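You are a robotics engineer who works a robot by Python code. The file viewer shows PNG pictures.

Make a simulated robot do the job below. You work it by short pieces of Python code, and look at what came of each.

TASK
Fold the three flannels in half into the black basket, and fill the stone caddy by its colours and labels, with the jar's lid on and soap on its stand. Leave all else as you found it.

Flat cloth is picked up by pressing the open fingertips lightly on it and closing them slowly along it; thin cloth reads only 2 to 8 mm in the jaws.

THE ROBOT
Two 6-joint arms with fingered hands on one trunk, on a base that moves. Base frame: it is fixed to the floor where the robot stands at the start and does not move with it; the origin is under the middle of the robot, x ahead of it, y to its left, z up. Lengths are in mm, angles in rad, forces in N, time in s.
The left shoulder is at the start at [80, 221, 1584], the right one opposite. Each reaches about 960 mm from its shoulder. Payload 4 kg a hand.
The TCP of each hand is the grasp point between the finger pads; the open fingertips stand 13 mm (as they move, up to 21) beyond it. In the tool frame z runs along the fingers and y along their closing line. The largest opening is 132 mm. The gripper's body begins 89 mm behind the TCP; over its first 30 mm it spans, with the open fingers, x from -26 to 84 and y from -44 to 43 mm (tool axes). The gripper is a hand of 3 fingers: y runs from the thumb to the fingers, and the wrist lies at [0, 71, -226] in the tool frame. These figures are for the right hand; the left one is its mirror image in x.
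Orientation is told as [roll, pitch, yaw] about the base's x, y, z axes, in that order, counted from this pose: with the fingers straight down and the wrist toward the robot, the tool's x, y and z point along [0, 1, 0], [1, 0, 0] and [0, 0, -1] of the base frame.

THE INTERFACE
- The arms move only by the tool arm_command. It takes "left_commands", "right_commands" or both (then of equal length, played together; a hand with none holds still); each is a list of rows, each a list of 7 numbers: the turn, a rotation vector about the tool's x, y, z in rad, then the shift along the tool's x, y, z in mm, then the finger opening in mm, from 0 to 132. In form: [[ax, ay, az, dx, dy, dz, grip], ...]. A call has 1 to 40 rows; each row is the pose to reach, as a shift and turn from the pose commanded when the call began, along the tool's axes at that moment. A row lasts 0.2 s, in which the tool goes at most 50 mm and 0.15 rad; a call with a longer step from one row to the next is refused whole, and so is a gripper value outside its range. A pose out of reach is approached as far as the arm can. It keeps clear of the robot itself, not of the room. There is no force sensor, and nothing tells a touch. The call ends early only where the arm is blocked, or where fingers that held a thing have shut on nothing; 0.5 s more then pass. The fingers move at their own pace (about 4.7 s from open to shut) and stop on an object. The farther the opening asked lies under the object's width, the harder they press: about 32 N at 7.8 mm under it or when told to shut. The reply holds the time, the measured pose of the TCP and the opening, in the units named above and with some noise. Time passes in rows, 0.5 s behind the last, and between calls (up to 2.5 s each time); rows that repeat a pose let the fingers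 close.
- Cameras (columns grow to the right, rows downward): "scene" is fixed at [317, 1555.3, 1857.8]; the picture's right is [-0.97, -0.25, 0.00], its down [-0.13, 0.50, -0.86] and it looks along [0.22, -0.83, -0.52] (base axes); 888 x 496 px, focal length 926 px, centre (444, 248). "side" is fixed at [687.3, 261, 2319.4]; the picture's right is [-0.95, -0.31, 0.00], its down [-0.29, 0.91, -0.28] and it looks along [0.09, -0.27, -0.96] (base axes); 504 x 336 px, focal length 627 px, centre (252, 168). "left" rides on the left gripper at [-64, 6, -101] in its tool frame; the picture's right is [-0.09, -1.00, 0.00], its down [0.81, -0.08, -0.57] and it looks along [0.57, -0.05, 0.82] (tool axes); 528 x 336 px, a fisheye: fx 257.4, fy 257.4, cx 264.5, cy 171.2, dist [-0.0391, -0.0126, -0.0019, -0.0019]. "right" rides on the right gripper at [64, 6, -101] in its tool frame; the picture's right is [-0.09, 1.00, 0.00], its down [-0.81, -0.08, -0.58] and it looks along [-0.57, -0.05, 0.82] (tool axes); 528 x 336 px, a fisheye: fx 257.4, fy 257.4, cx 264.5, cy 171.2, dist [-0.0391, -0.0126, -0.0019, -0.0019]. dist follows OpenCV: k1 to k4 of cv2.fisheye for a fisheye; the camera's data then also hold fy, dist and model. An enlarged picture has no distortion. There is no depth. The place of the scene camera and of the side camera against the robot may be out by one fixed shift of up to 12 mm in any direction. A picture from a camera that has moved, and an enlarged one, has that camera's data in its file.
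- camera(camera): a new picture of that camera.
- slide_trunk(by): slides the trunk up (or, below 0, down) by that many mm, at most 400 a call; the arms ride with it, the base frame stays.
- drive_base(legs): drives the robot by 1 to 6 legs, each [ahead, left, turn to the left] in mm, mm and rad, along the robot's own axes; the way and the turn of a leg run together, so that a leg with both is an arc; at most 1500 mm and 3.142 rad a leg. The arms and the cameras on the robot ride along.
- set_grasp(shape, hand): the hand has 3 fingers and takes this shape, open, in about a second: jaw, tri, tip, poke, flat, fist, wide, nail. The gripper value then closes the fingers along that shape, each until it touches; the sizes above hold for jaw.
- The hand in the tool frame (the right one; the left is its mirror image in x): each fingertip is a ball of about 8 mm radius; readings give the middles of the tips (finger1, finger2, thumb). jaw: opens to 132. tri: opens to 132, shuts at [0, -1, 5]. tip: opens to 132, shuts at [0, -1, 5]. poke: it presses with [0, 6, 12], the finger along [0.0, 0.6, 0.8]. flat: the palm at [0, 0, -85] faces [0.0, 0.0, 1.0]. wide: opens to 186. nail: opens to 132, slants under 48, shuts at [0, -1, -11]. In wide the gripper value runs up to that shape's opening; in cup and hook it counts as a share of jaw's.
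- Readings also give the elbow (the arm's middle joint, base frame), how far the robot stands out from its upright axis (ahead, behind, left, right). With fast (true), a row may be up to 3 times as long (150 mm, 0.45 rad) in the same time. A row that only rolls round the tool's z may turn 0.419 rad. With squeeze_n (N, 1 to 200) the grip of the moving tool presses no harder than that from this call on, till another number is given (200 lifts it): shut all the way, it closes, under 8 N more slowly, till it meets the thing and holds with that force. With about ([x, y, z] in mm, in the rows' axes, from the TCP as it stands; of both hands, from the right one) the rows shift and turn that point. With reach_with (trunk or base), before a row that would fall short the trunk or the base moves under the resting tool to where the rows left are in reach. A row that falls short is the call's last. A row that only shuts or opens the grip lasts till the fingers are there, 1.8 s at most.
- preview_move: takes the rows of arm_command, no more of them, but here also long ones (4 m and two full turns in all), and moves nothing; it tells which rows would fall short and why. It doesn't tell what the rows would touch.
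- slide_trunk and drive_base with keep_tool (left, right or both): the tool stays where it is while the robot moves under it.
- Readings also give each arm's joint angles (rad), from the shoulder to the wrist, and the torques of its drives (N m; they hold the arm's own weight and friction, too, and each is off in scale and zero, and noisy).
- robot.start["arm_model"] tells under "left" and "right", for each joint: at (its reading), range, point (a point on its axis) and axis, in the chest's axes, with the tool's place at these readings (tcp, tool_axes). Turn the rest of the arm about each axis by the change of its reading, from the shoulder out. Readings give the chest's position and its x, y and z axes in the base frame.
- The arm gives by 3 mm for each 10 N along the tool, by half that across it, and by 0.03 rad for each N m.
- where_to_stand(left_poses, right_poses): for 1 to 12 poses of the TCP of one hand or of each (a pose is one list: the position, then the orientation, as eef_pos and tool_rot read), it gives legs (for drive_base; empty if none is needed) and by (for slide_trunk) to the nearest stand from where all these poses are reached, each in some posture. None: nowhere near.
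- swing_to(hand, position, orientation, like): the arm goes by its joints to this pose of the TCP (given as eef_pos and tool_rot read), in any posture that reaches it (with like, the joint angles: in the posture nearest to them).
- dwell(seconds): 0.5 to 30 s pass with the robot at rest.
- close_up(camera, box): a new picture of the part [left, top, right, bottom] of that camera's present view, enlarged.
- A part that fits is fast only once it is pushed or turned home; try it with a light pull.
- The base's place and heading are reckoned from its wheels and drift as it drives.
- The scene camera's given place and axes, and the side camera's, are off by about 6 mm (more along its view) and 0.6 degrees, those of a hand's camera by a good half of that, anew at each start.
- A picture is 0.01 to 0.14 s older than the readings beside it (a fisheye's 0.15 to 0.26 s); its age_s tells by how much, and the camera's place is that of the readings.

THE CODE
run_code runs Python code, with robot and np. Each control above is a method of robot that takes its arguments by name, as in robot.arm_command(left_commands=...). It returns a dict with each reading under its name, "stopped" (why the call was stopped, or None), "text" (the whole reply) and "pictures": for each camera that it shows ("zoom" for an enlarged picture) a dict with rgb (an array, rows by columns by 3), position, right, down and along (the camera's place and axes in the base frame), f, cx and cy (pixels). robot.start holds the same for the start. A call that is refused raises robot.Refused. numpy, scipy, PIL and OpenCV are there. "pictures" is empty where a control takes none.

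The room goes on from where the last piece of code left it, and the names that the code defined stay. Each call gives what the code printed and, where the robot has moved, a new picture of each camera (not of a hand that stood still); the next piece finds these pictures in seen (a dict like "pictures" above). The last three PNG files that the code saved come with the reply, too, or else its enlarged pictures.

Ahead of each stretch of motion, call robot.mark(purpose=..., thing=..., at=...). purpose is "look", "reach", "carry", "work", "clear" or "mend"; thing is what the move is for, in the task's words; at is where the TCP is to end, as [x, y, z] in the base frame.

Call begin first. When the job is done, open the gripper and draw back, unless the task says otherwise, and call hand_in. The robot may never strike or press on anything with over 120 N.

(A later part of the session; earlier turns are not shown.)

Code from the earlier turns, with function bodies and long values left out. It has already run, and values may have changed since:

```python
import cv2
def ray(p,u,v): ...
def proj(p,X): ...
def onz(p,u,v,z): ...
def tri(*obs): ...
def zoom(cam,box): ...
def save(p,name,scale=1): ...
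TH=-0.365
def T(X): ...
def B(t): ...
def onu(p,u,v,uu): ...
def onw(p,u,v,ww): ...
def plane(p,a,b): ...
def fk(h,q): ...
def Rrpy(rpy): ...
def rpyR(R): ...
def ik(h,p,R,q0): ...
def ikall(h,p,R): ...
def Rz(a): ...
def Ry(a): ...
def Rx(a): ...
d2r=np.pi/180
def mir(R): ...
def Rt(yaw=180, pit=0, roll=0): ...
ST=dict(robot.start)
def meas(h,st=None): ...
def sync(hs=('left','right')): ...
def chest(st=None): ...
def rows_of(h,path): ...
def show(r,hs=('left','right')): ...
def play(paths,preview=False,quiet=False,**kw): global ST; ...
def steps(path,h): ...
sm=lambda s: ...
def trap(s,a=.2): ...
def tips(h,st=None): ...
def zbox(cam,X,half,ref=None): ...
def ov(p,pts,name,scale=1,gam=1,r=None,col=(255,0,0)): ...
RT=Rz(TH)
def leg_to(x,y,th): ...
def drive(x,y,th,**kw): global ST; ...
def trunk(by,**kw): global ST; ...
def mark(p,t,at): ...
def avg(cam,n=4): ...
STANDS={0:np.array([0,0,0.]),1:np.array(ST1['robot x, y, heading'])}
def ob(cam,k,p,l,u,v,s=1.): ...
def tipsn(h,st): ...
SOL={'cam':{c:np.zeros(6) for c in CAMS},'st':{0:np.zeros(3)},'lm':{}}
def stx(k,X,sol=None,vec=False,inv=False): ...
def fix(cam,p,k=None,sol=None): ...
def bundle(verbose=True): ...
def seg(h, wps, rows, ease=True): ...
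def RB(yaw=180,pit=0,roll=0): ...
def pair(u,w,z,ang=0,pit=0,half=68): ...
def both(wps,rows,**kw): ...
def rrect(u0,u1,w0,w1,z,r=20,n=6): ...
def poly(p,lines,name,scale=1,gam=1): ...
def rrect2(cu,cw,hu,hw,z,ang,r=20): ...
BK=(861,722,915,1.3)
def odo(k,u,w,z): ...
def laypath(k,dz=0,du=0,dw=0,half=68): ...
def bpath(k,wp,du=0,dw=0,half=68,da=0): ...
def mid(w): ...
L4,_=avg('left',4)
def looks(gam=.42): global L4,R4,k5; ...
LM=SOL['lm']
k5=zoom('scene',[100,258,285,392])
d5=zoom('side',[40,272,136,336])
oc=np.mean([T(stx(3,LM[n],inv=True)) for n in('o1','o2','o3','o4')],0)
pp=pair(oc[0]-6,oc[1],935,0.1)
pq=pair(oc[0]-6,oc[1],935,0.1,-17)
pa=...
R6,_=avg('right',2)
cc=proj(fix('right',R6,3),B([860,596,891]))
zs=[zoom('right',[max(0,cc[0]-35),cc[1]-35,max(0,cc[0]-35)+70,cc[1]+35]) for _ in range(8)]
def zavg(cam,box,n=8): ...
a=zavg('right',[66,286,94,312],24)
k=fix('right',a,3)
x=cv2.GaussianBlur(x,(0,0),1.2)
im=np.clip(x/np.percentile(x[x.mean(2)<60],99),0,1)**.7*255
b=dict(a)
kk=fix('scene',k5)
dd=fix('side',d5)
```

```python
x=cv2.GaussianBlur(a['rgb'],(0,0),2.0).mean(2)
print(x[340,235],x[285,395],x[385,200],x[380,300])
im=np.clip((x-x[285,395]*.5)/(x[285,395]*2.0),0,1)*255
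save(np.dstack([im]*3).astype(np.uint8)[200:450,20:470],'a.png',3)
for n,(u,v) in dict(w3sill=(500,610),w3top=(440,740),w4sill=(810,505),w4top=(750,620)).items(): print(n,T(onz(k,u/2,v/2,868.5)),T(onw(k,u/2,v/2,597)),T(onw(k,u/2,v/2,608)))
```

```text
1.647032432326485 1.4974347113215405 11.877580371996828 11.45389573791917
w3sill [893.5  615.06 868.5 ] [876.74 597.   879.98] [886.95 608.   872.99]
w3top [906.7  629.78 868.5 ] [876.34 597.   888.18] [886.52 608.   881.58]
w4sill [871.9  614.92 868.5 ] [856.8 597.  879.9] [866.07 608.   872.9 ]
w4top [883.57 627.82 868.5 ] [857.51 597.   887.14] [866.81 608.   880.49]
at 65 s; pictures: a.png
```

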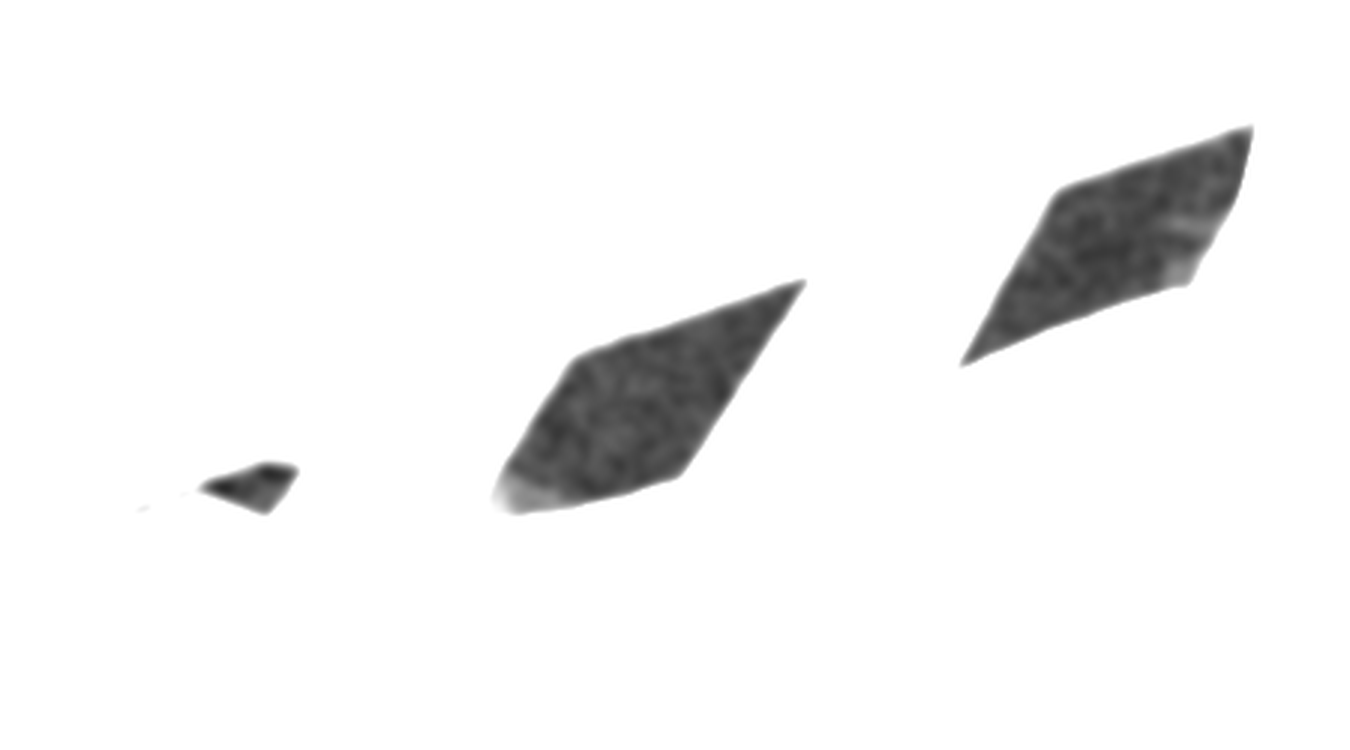

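```python
pa=both([(pair(oc[0]+10,oc[1]+1,975,0),32)],[4])
mark('mend','grey flannel',B([862,720,975]))
r=play(pa,quiet=True)
b=B([213,722,0]);r=drive(b[0],b[1],TH)
STANDS[4]=np.array(ST['robot x, y, heading']);SOL['st'][4]=SOL['st'][2].copy()
wp=bpath(4,[(760,975,0,32),(858,945,0,32)],dw=-4)
r=play(both(wp,[4,5]))
R5,_=avg('right');L5,_=avg('left')
names=['b1','b2','b3','b4','o1','o2','o3','o4','hb','hg','c3','c2','hbeaker','hjar','hsoap','hy','hr','hp']
ov(fix('right',R5,4),[LM[n] for n in names],'a.png',3,.5,1.5);ov(fix('left',L5,4),[LM[n] for n in names],'b.png',3,.5,1.5)
```

```text
t 68.9 stopped: None base [459.1, 605.3, -0.369] chest z 1463.6
  left T [661.18 802.58 974.7 ] err [0. 0. 0.] rot [0.0, 0.0, 0.0] w 32.5 tips [[-12.4, 24.6, 4.0], [12.0, 24.0, 6.0], [-0.1, -24.9, 4.1]] 
     q [-0.466, -0.086, 0.0, 2.107, -0.3, -1.384, -2.714] tq [-0.72, 6.67, 0.01, 7.1, -0.23, 0.55, -0.1]
  right T [660.34 667.48 974.6 ] err [0. 0. 0.] rot [0.0, 0.0, 0.0] w 31.2 tips [[11.6, 24.1, 4.5], [-11.9, 24.5, 4.4], [-0.3, -25.5, 3.4]] 
     q [-0.494, -0.075, 0.0, 2.093, -0.316, -1.393, -2.695] tq [0.67, 7.34, 0.48, 7.02, -0.16, 0.53, -0.01]
t 71.2 stopped: None base [459.0, 605.2, -0.369] chest z 1463.6
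  left T [859.03 785.15 944.9 ] err [-0.14 -1.41 -0.1 ] rot [0.001, 0.004, -0.007] w 32.7 tips [[-12.4, 24.6, 4.0], [12.0, 24.0, 6.0], [-0.1, -24.9, 4.1]] 
     q [-0.325, 0.387, 0.0, 1.415, -0.241, -1.145, -2.772] tq [0.17, 16.95, -0.35, 6.85, -0.17, 0.65, -0.12]
  right T [862.24 648.71 945.2 ] err [-0.18 -1.89  0.2 ] rot [0.0, 0.0, -0.007] w 31.2 tips [[11.6, 24.1, 4.5], [-11.9, 24.5, 4.4], [-0.3, -25.5, 3.4]] 
     q [-0.276, 0.374, 0.0, 1.436, -0.182, -1.131, -2.868] tq [0.67, 16.76, -0.66, 6.89, -0.12, 0.67, 0.05]
at 71 s; pictures: scene, right, left, side, a.png, b.png
```

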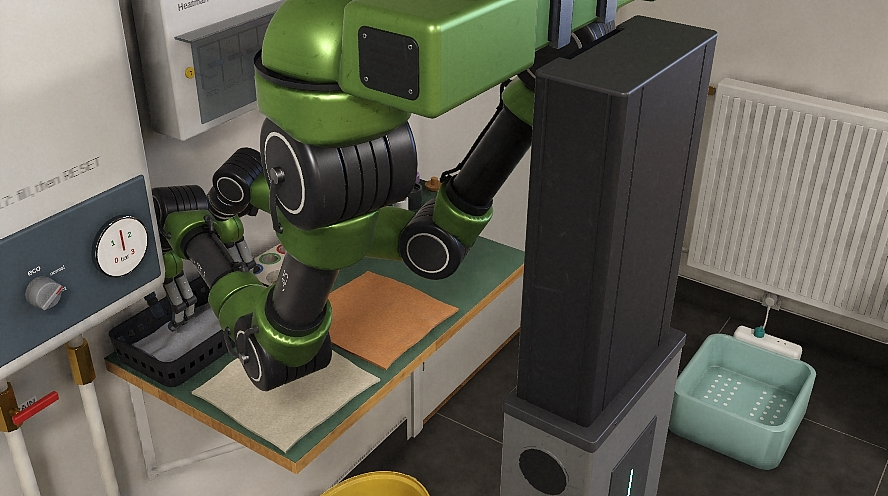

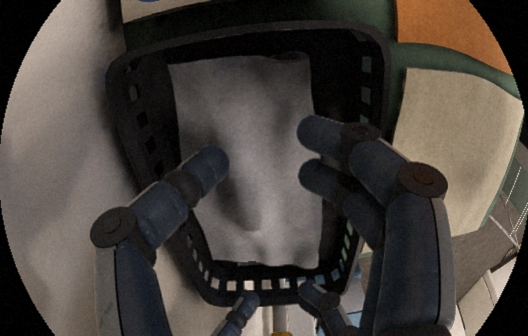

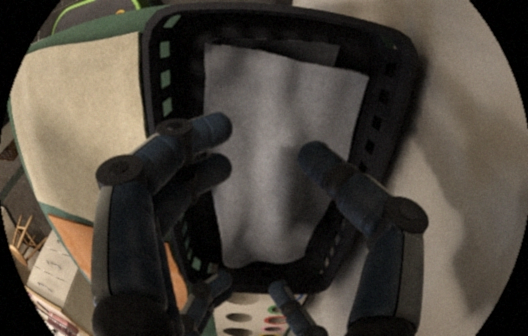

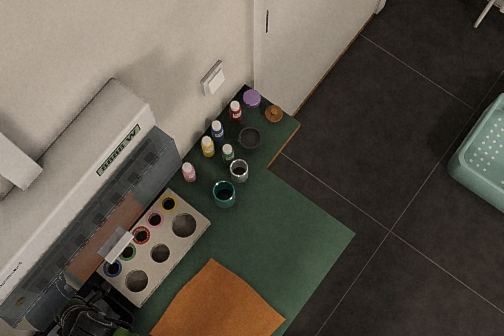

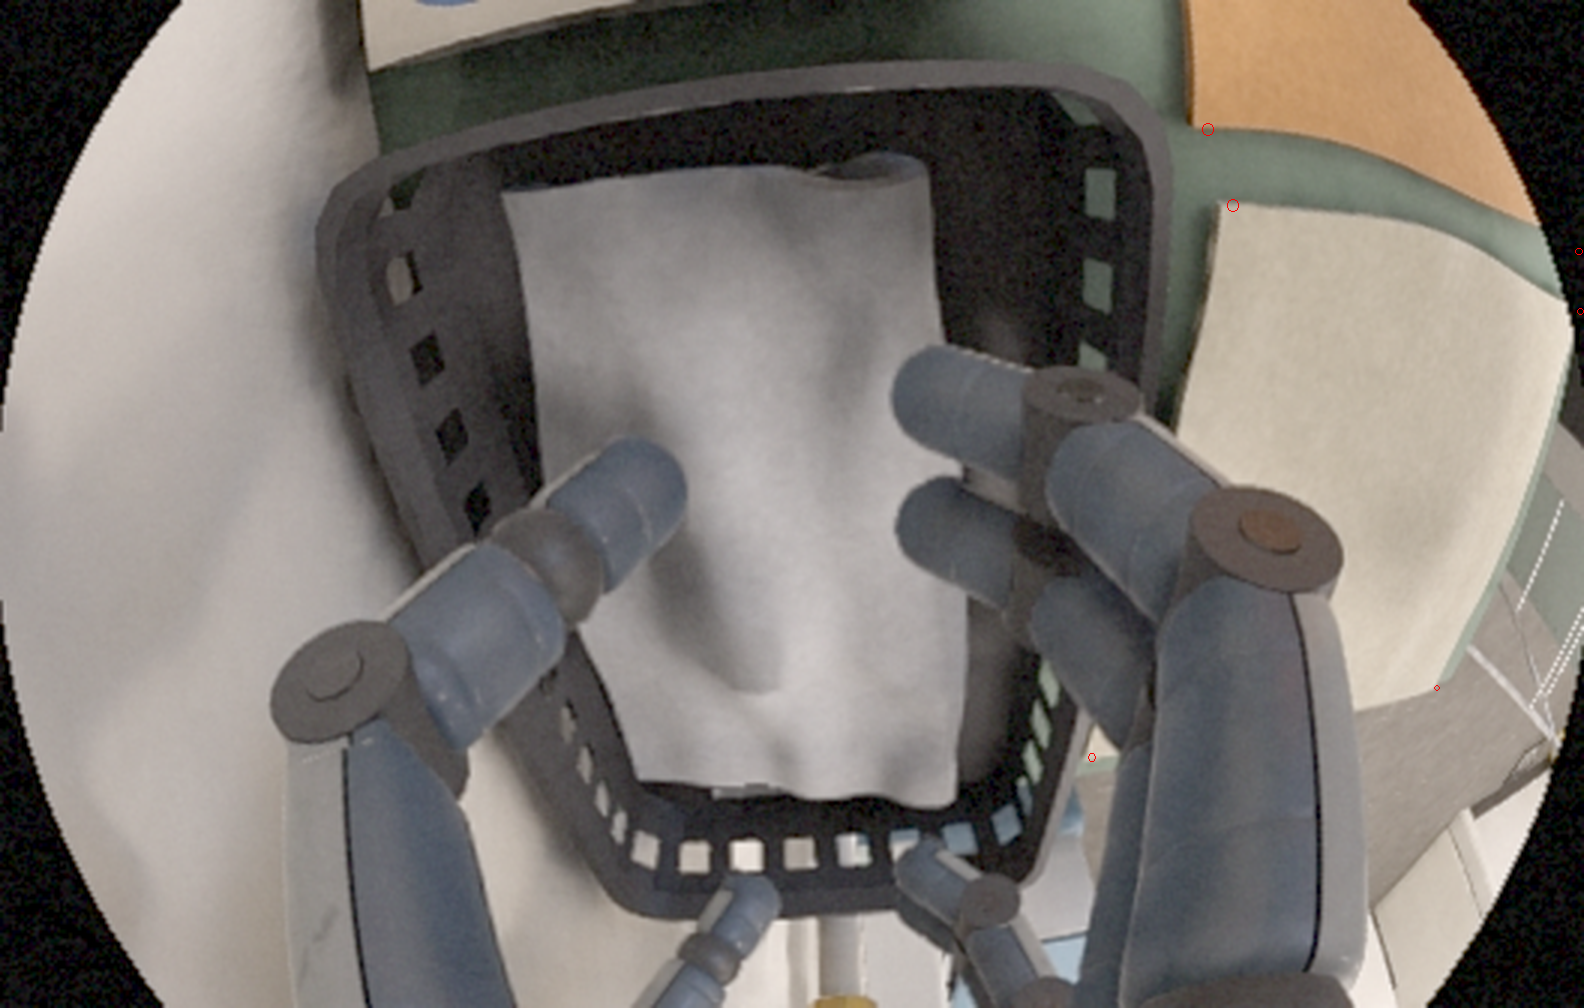

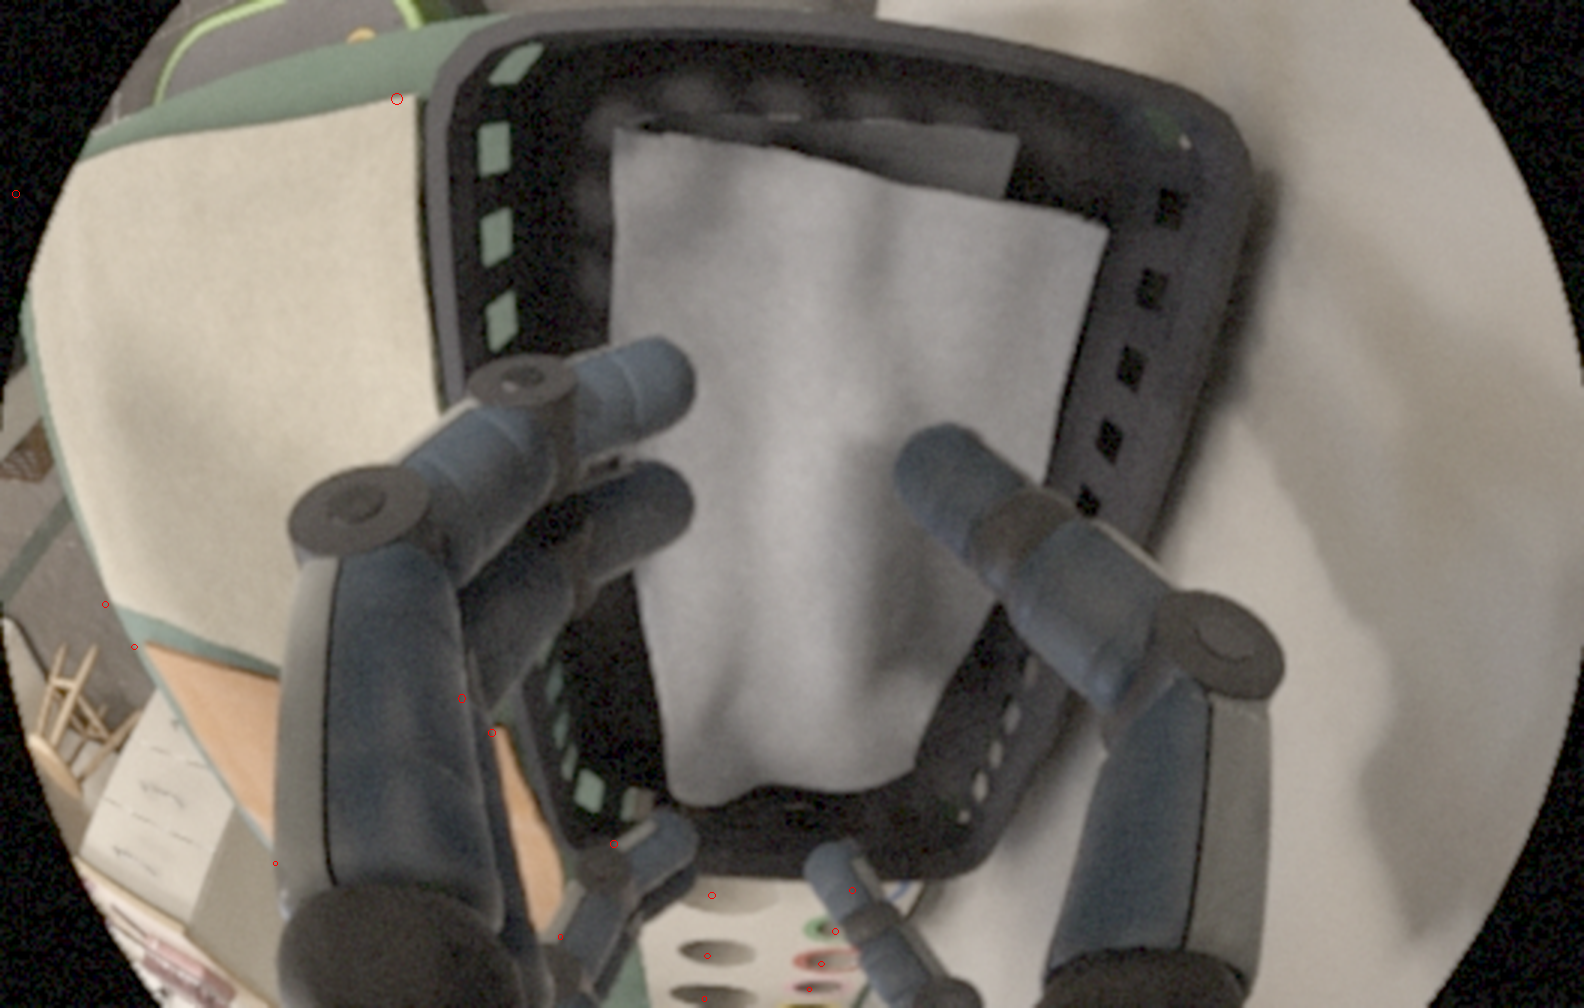

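```python
for n,(u,v) in dict(o1=(1192,126),b2=(1221,203)).items(): ob('right',4,R5,n,u/3,v/3,.7)
for n,(u,v) in dict(b1=(415,95),o1=(501,727),hr=(829,961),hjar=(718,953),o4=(146,641)).items(): ob('left',4,L5,n,u/3,v/3,.8)
bundle();LM=SOL['lm']
def bp2(k,lw,rw):
    # separate waypoints (u,w,z,pit,grip) in true shelf coordinates for the two hands
    out={}
    for h,ws in (('left',lw),('right',rw)):
        out[h]=[(B(odo(k,w[0],w[1],w[2])),RT@Rz(BK[3]*d2r-SOL['st'][k][2])@Rt(180,w[3]),w[4]) for w in ws]
    return out
def play2(k,lw,rw,rows,**kw):
    o=bp2(k,lw,rw);return play({h:seg(h,o[h],rows) for h in o},**kw)
mark('mend','grey flannel',B(odo(4,841,717,883)))
r=play2(4,[(862,785,905,0,14),(862,785,883,0,12)],[(863,652,905,0,14),(863,652,883,0,12)],[3,4])
```

```text
rms 0.6977437219818992 [('left', 1, 'g4', [-2.4, 0.6]), ('left', 1, 'hsoap', [3.1, 0.3]), ('left', 1, 'hjar', [2.5, 0.0]), ('left', 1, 'tcorner', [-1.2, 2.3]), ('left', 1, 'c2', [-2.4, -2.0]), ('left', 4, 'o4', [-2.2, 1.7])]
scene [ 3.62 -1.5  10.39] [-2.62  4.52 -9.05]
side [ 0.94 -1.49  3.03] [-3.24 -0.91 -1.96]
right [ 0.56 -1.94  5.56] [2.27 4.27 1.34]
left [-0.55  2.63 -2.65] [-5.47  1.38  1.18]
{0: [0.0, 0.0, 0.0], 1: [1.2, 2.5, -1.1], 2: [-2.2, 1.6, -2.0], 3: [-1.2, 5.4, -2.3], 4: [-7.1, 2.3, -0.3]} {'cloth': np.float64(866.3013426946321), 'table': np.float64(860.3696195885891), 'caddy': np.float64(892.9142123199248)}
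sd z [0.64 0.88 0.76]
t 73.1 stopped: None base [459.0, 605.2, -0.369] chest z 1463.7
  left T [869.93 784.07 884.3 ] err [ 0.52 -1.53  1.3 ] rot [-0.0, 0.0, -0.006] w 12.4 tips [[-12.2, 13.2, 5.4], [11.9, 13.1, 6.3], [0.3, -13.6, 4.2]] 
     q [-0.319, 0.415, 0.0, 1.194, -0.267, -0.955, -2.721] tq [-0.18, 14.36, 0.02, 5.92, -0.01, 0.17, -0.15]
  right T [870.84 651.14 884.7 ] err [ 0.39 -1.46  1.7 ] rot [-0.001, -0.004, -0.006] w 10.0 tips [[11.8, 8.3, 3.6], [-11.3, 8.4, 3.4], [0.2, -7.0, 0.7]] 
     q [-0.276, 0.394, 0.0, 1.227, -0.202, -0.942, -2.824] tq [-0.56, 14.73, -0.86, 5.61, 0.0, 0.47, 0.11]
at 73 s; pictures: scene, right, left, side
```

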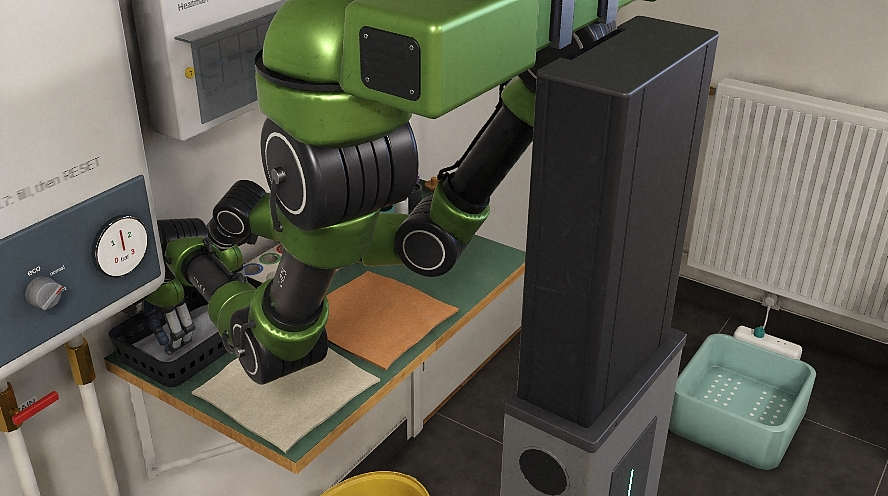

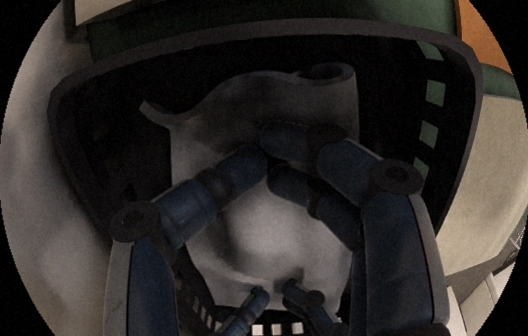

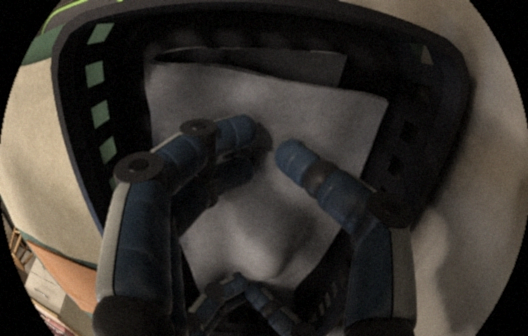

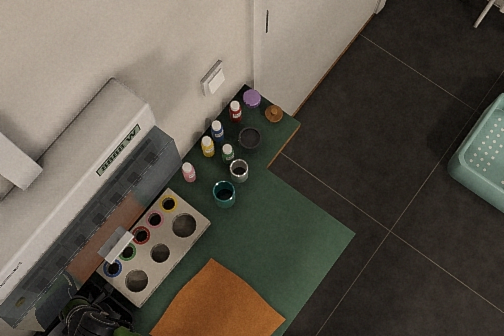

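```python
looks()
```

```text
at 73 s; pictures: a.png, b.png, k5.png
```

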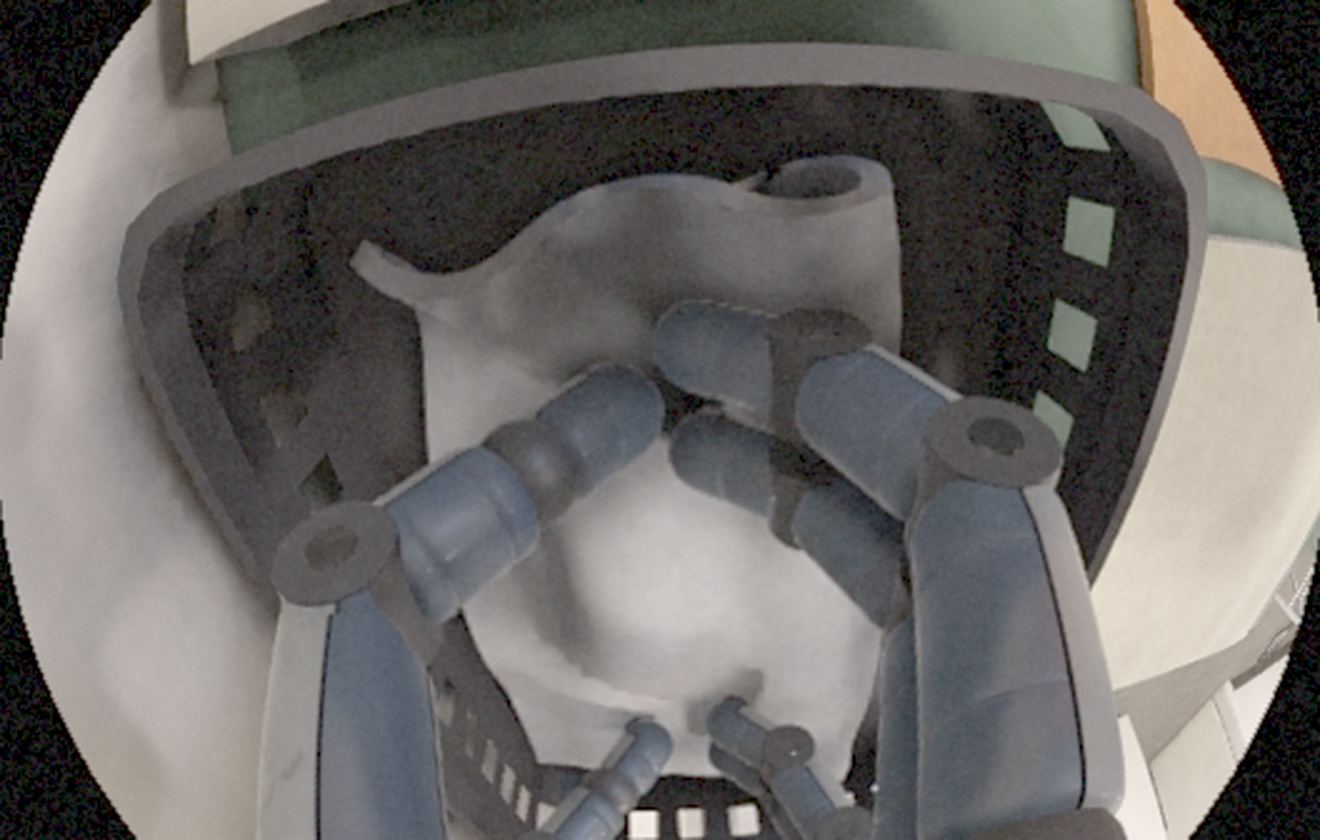

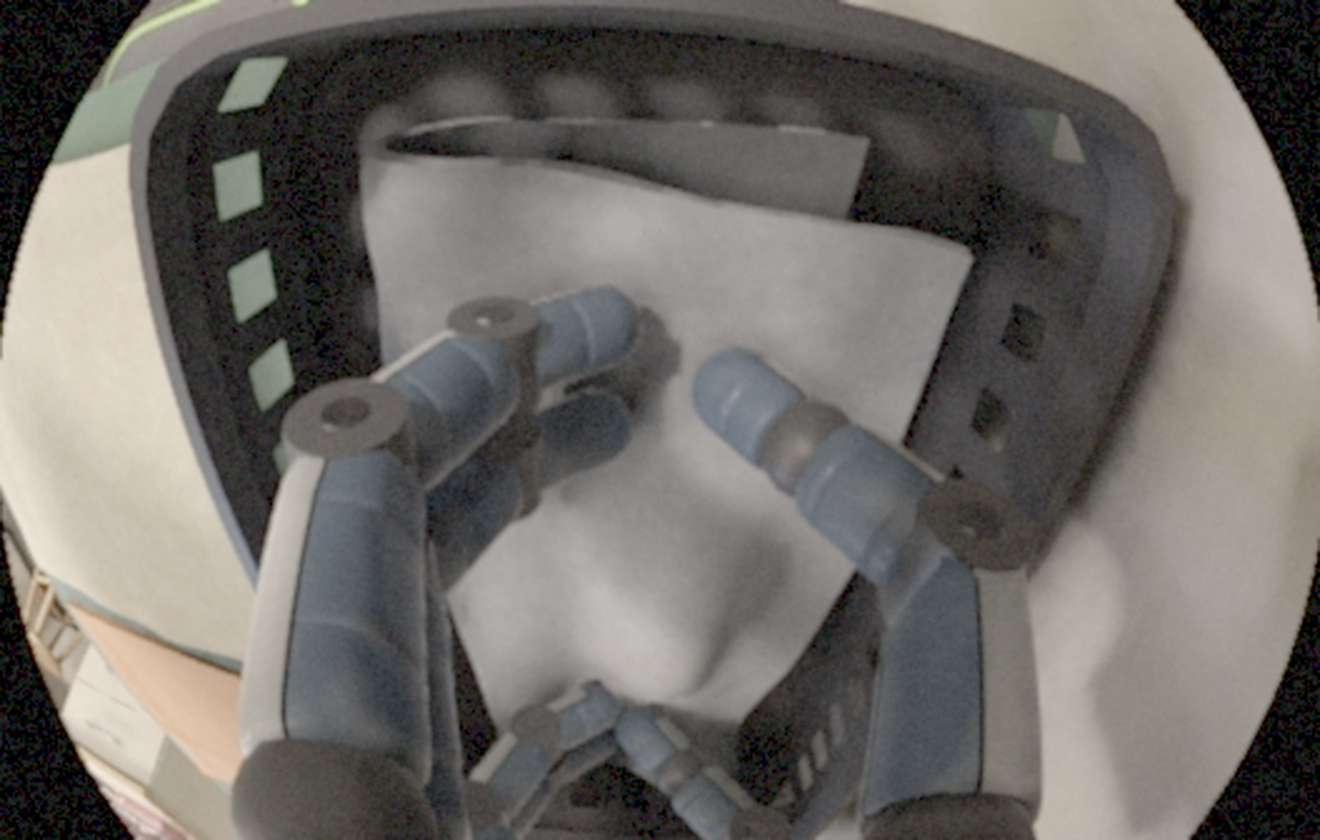

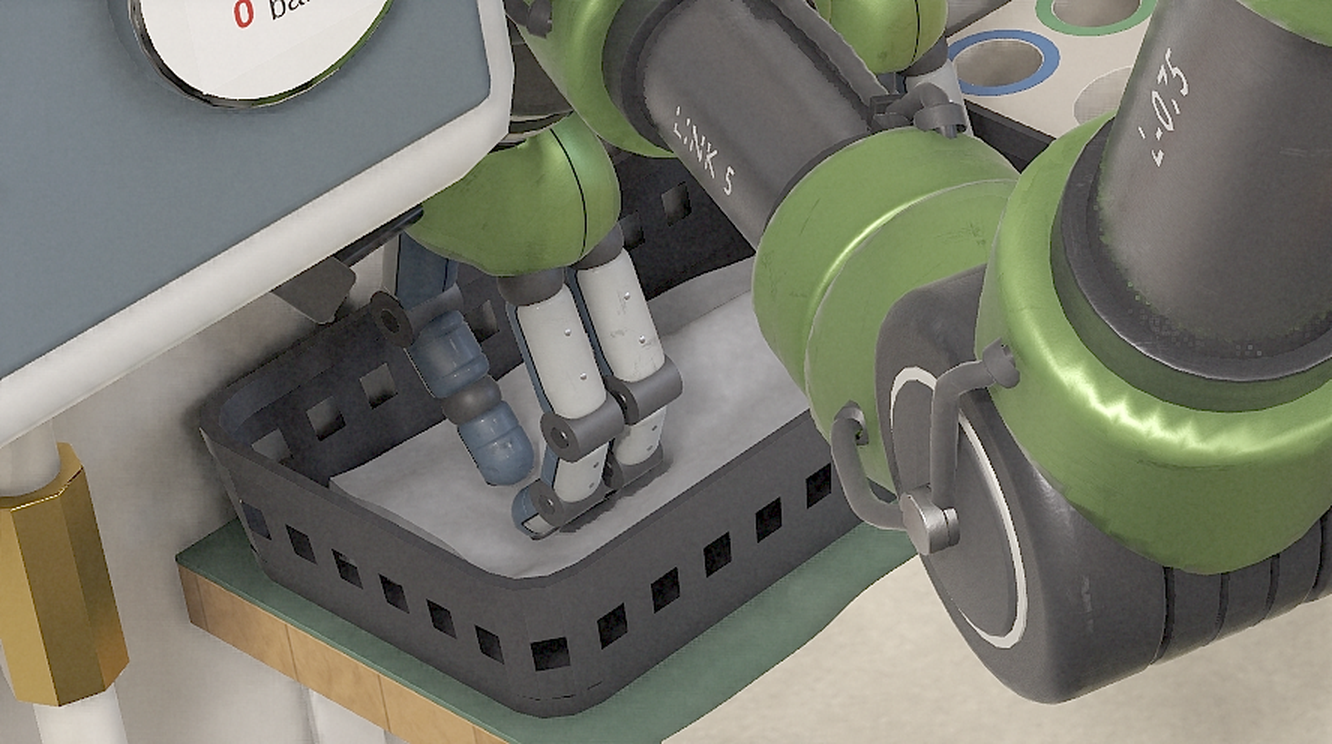

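```python
r=play2(4,[(862,785,880,0,12),(840,788,880,0,12)],[(863,652,880.5,0,12),(841,655,880.5,0,12)],[2,6])
looks()
```

```text
t 75.5 stopped: None base [459.0, 605.2, -0.369] chest z 1463.6
  left T [848.77 786.8  883.3 ] err [ 1.35 -1.8   3.3 ] rot [-0.003, -0.002, -0.006] w 13.0 tips [[-12.0, 14.8, 6.2], [12.2, 14.1, 5.2], [0.5, -15.2, 4.2]] 
     q [-0.328, 0.351, 0.0, 1.286, -0.267, -0.983, -2.719] tq [-0.55, 10.64, -0.1, 4.13, -0.04, -0.4, -0.06]
  right T [851.17 654.44 884.6 ] err [ 2.72 -1.16  4.1 ] rot [-0.003, -0.009, -0.004] w 8.8 tips [[11.9, 8.4, 4.2], [-11.9, 10.0, 4.8], [0.2, -10.2, 3.8]] 
     q [-0.293, 0.337, 0.0, 1.309, -0.215, -0.965, -2.81] tq [-0.57, 10.42, 0.3, 4.37, 0.4, -0.42, 0.09]
at 76 s; pictures: scene, right, left, side, a.png, b.png, k5.png
```

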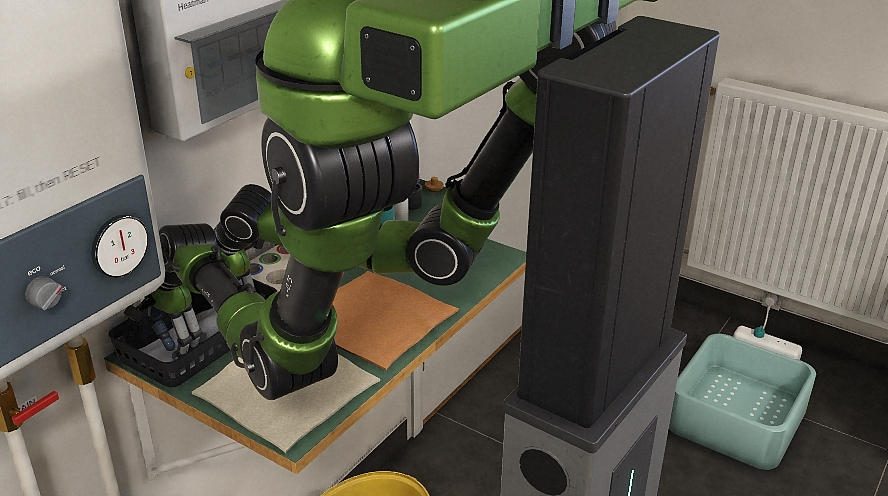

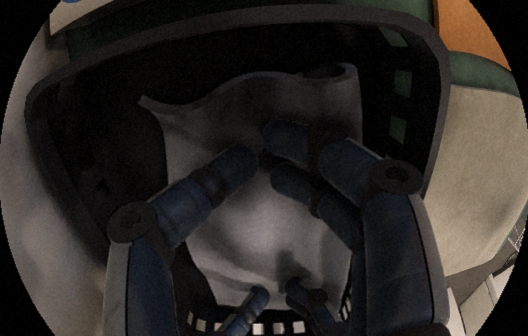

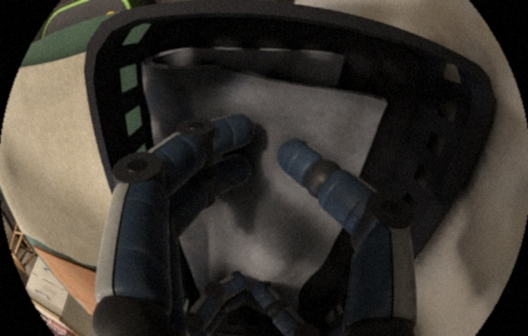

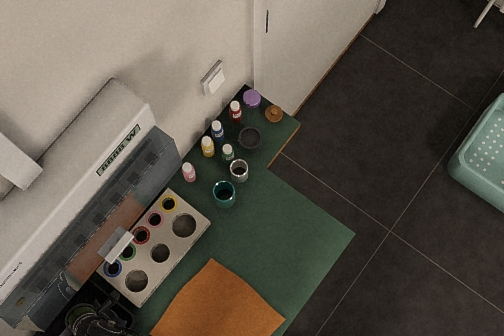

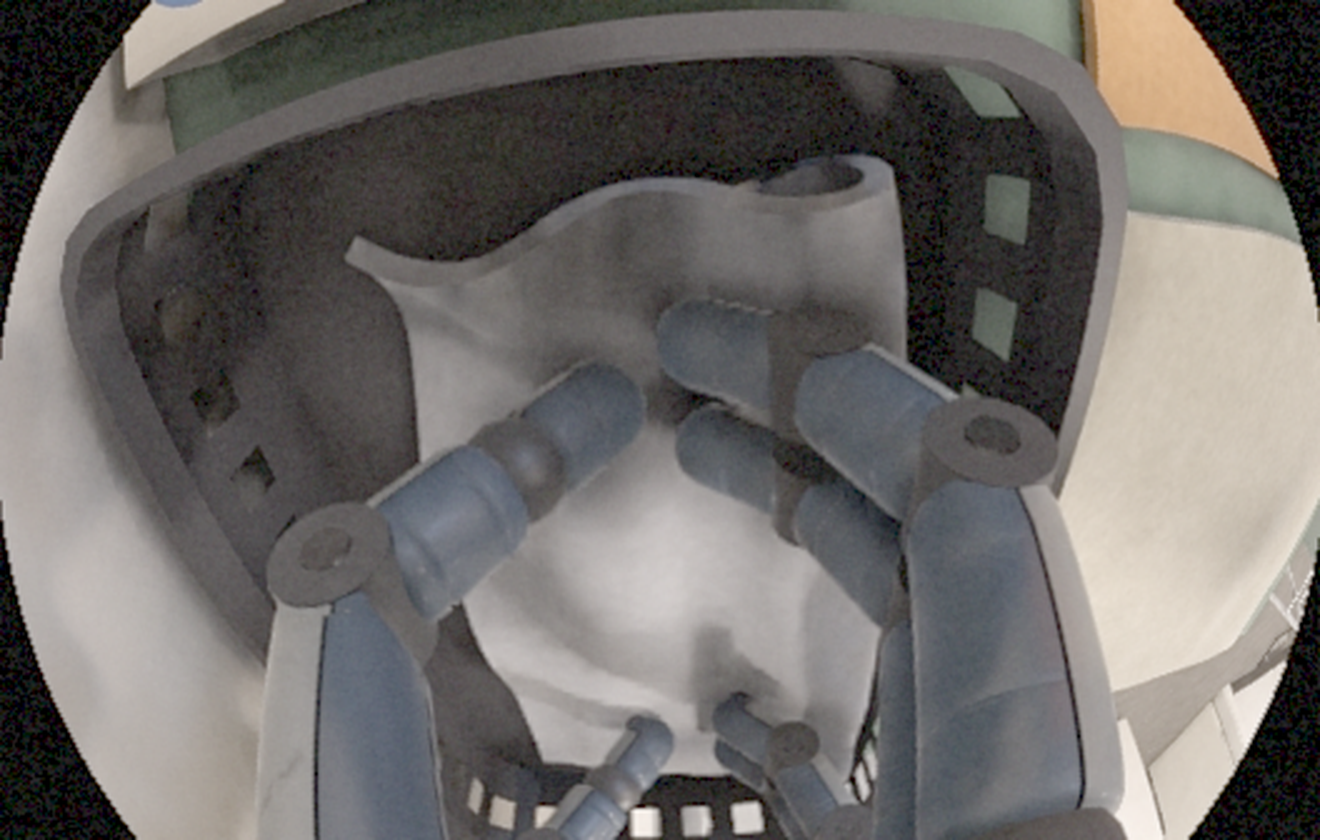

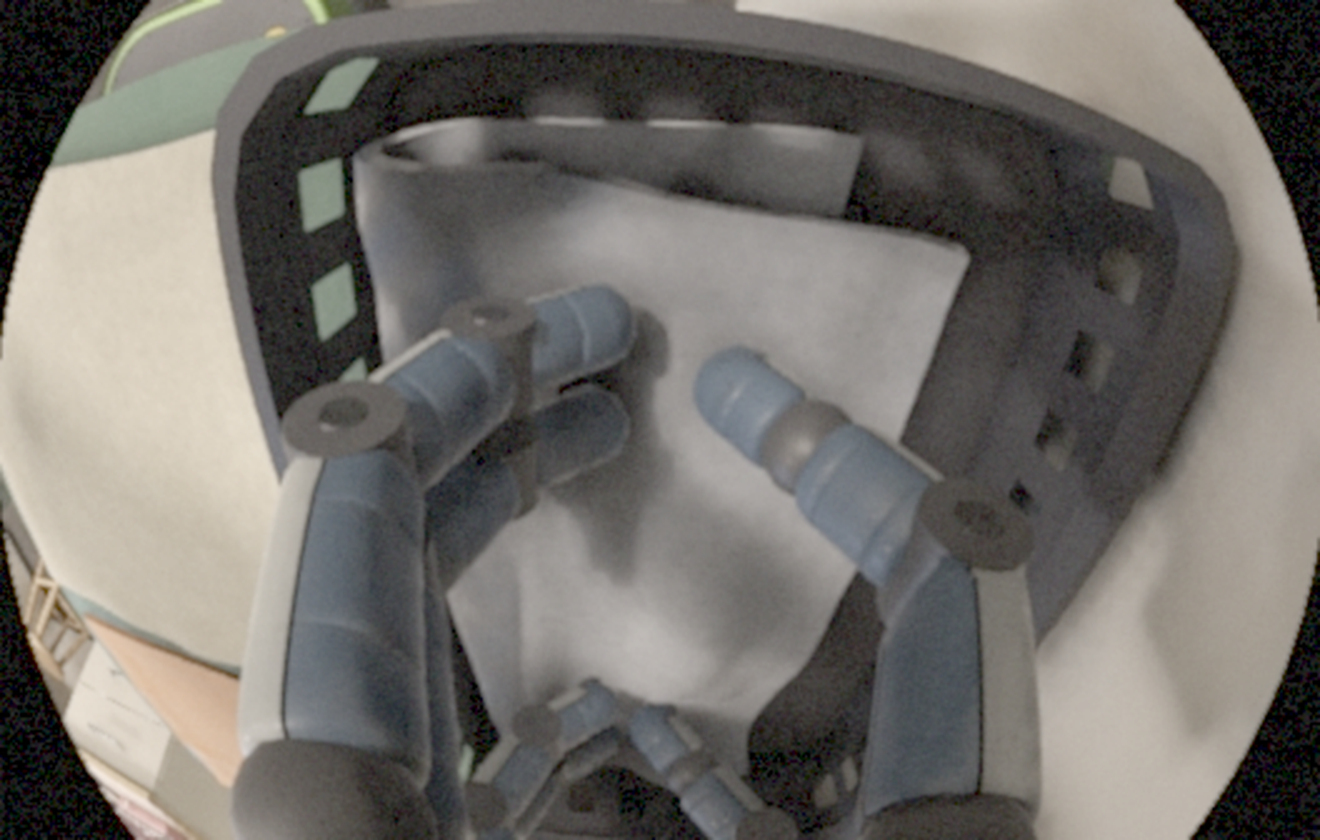

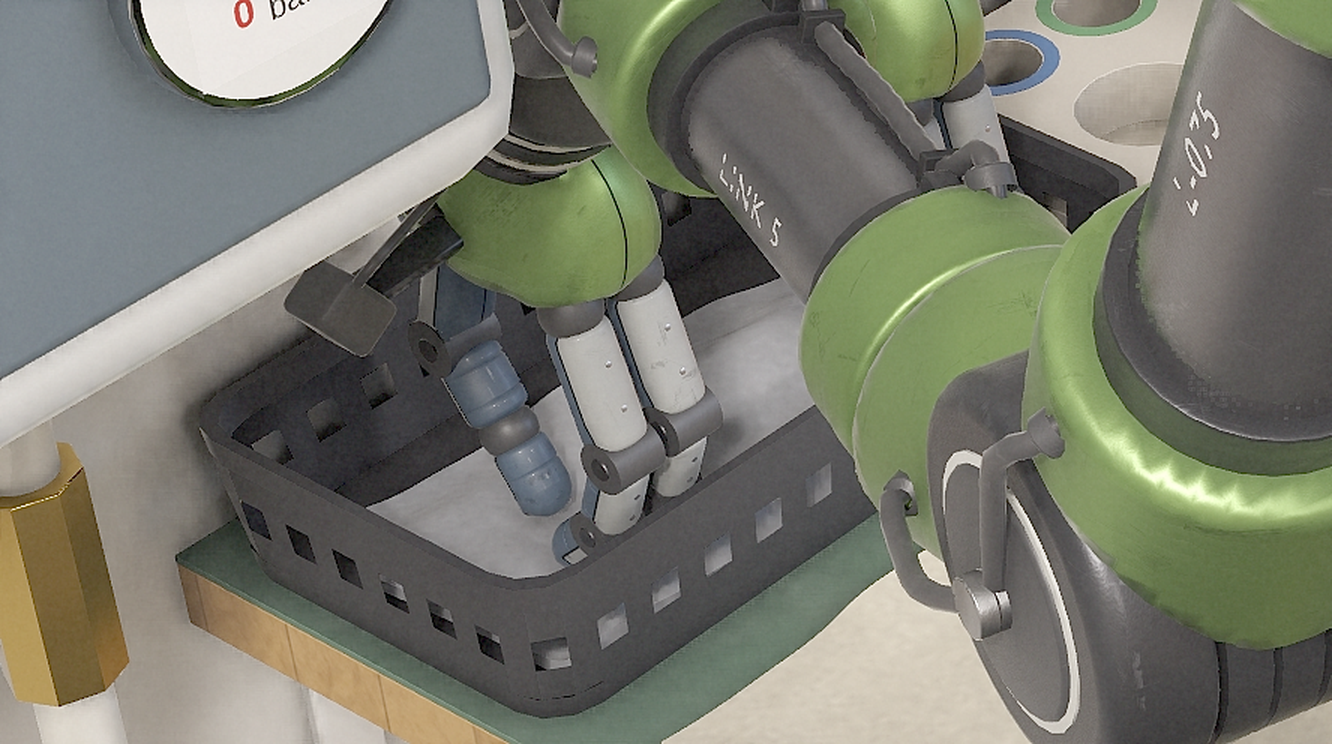

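```python
r=play2(4,[(862,788,882,0,12)],[(872,655,883,0,12)],[6],quiet=True)
o=bp2(4,[],[(868,655,900,0,22),(849,656,903,0,30),(848,656,882,0,30)])
r=play({'right':seg('right',o['right'],[2,3,4])})
looks()
```

```text
t 79.6 stopped: None base [459.0, 605.2, -0.369] chest z 1463.7
  right T [856.19 655.6  885.1 ] err [ 0.73 -1.    3.1 ] rot [-0.002, -0.007, -0.004] w 30.4 tips [[11.7, 22.9, 4.0], [-12.5, 23.1, 4.9], [0.5, -24.0, 4.4]] 
     q [-0.291, 0.354, 0.0, 1.286, -0.213, -0.962, -2.81] tq [1.71, 12.84, -0.57, 4.45, -0.1, 0.28, 0.0]
at 80 s; pictures: scene, right, left, side, a.png, b.png, k5.png
```

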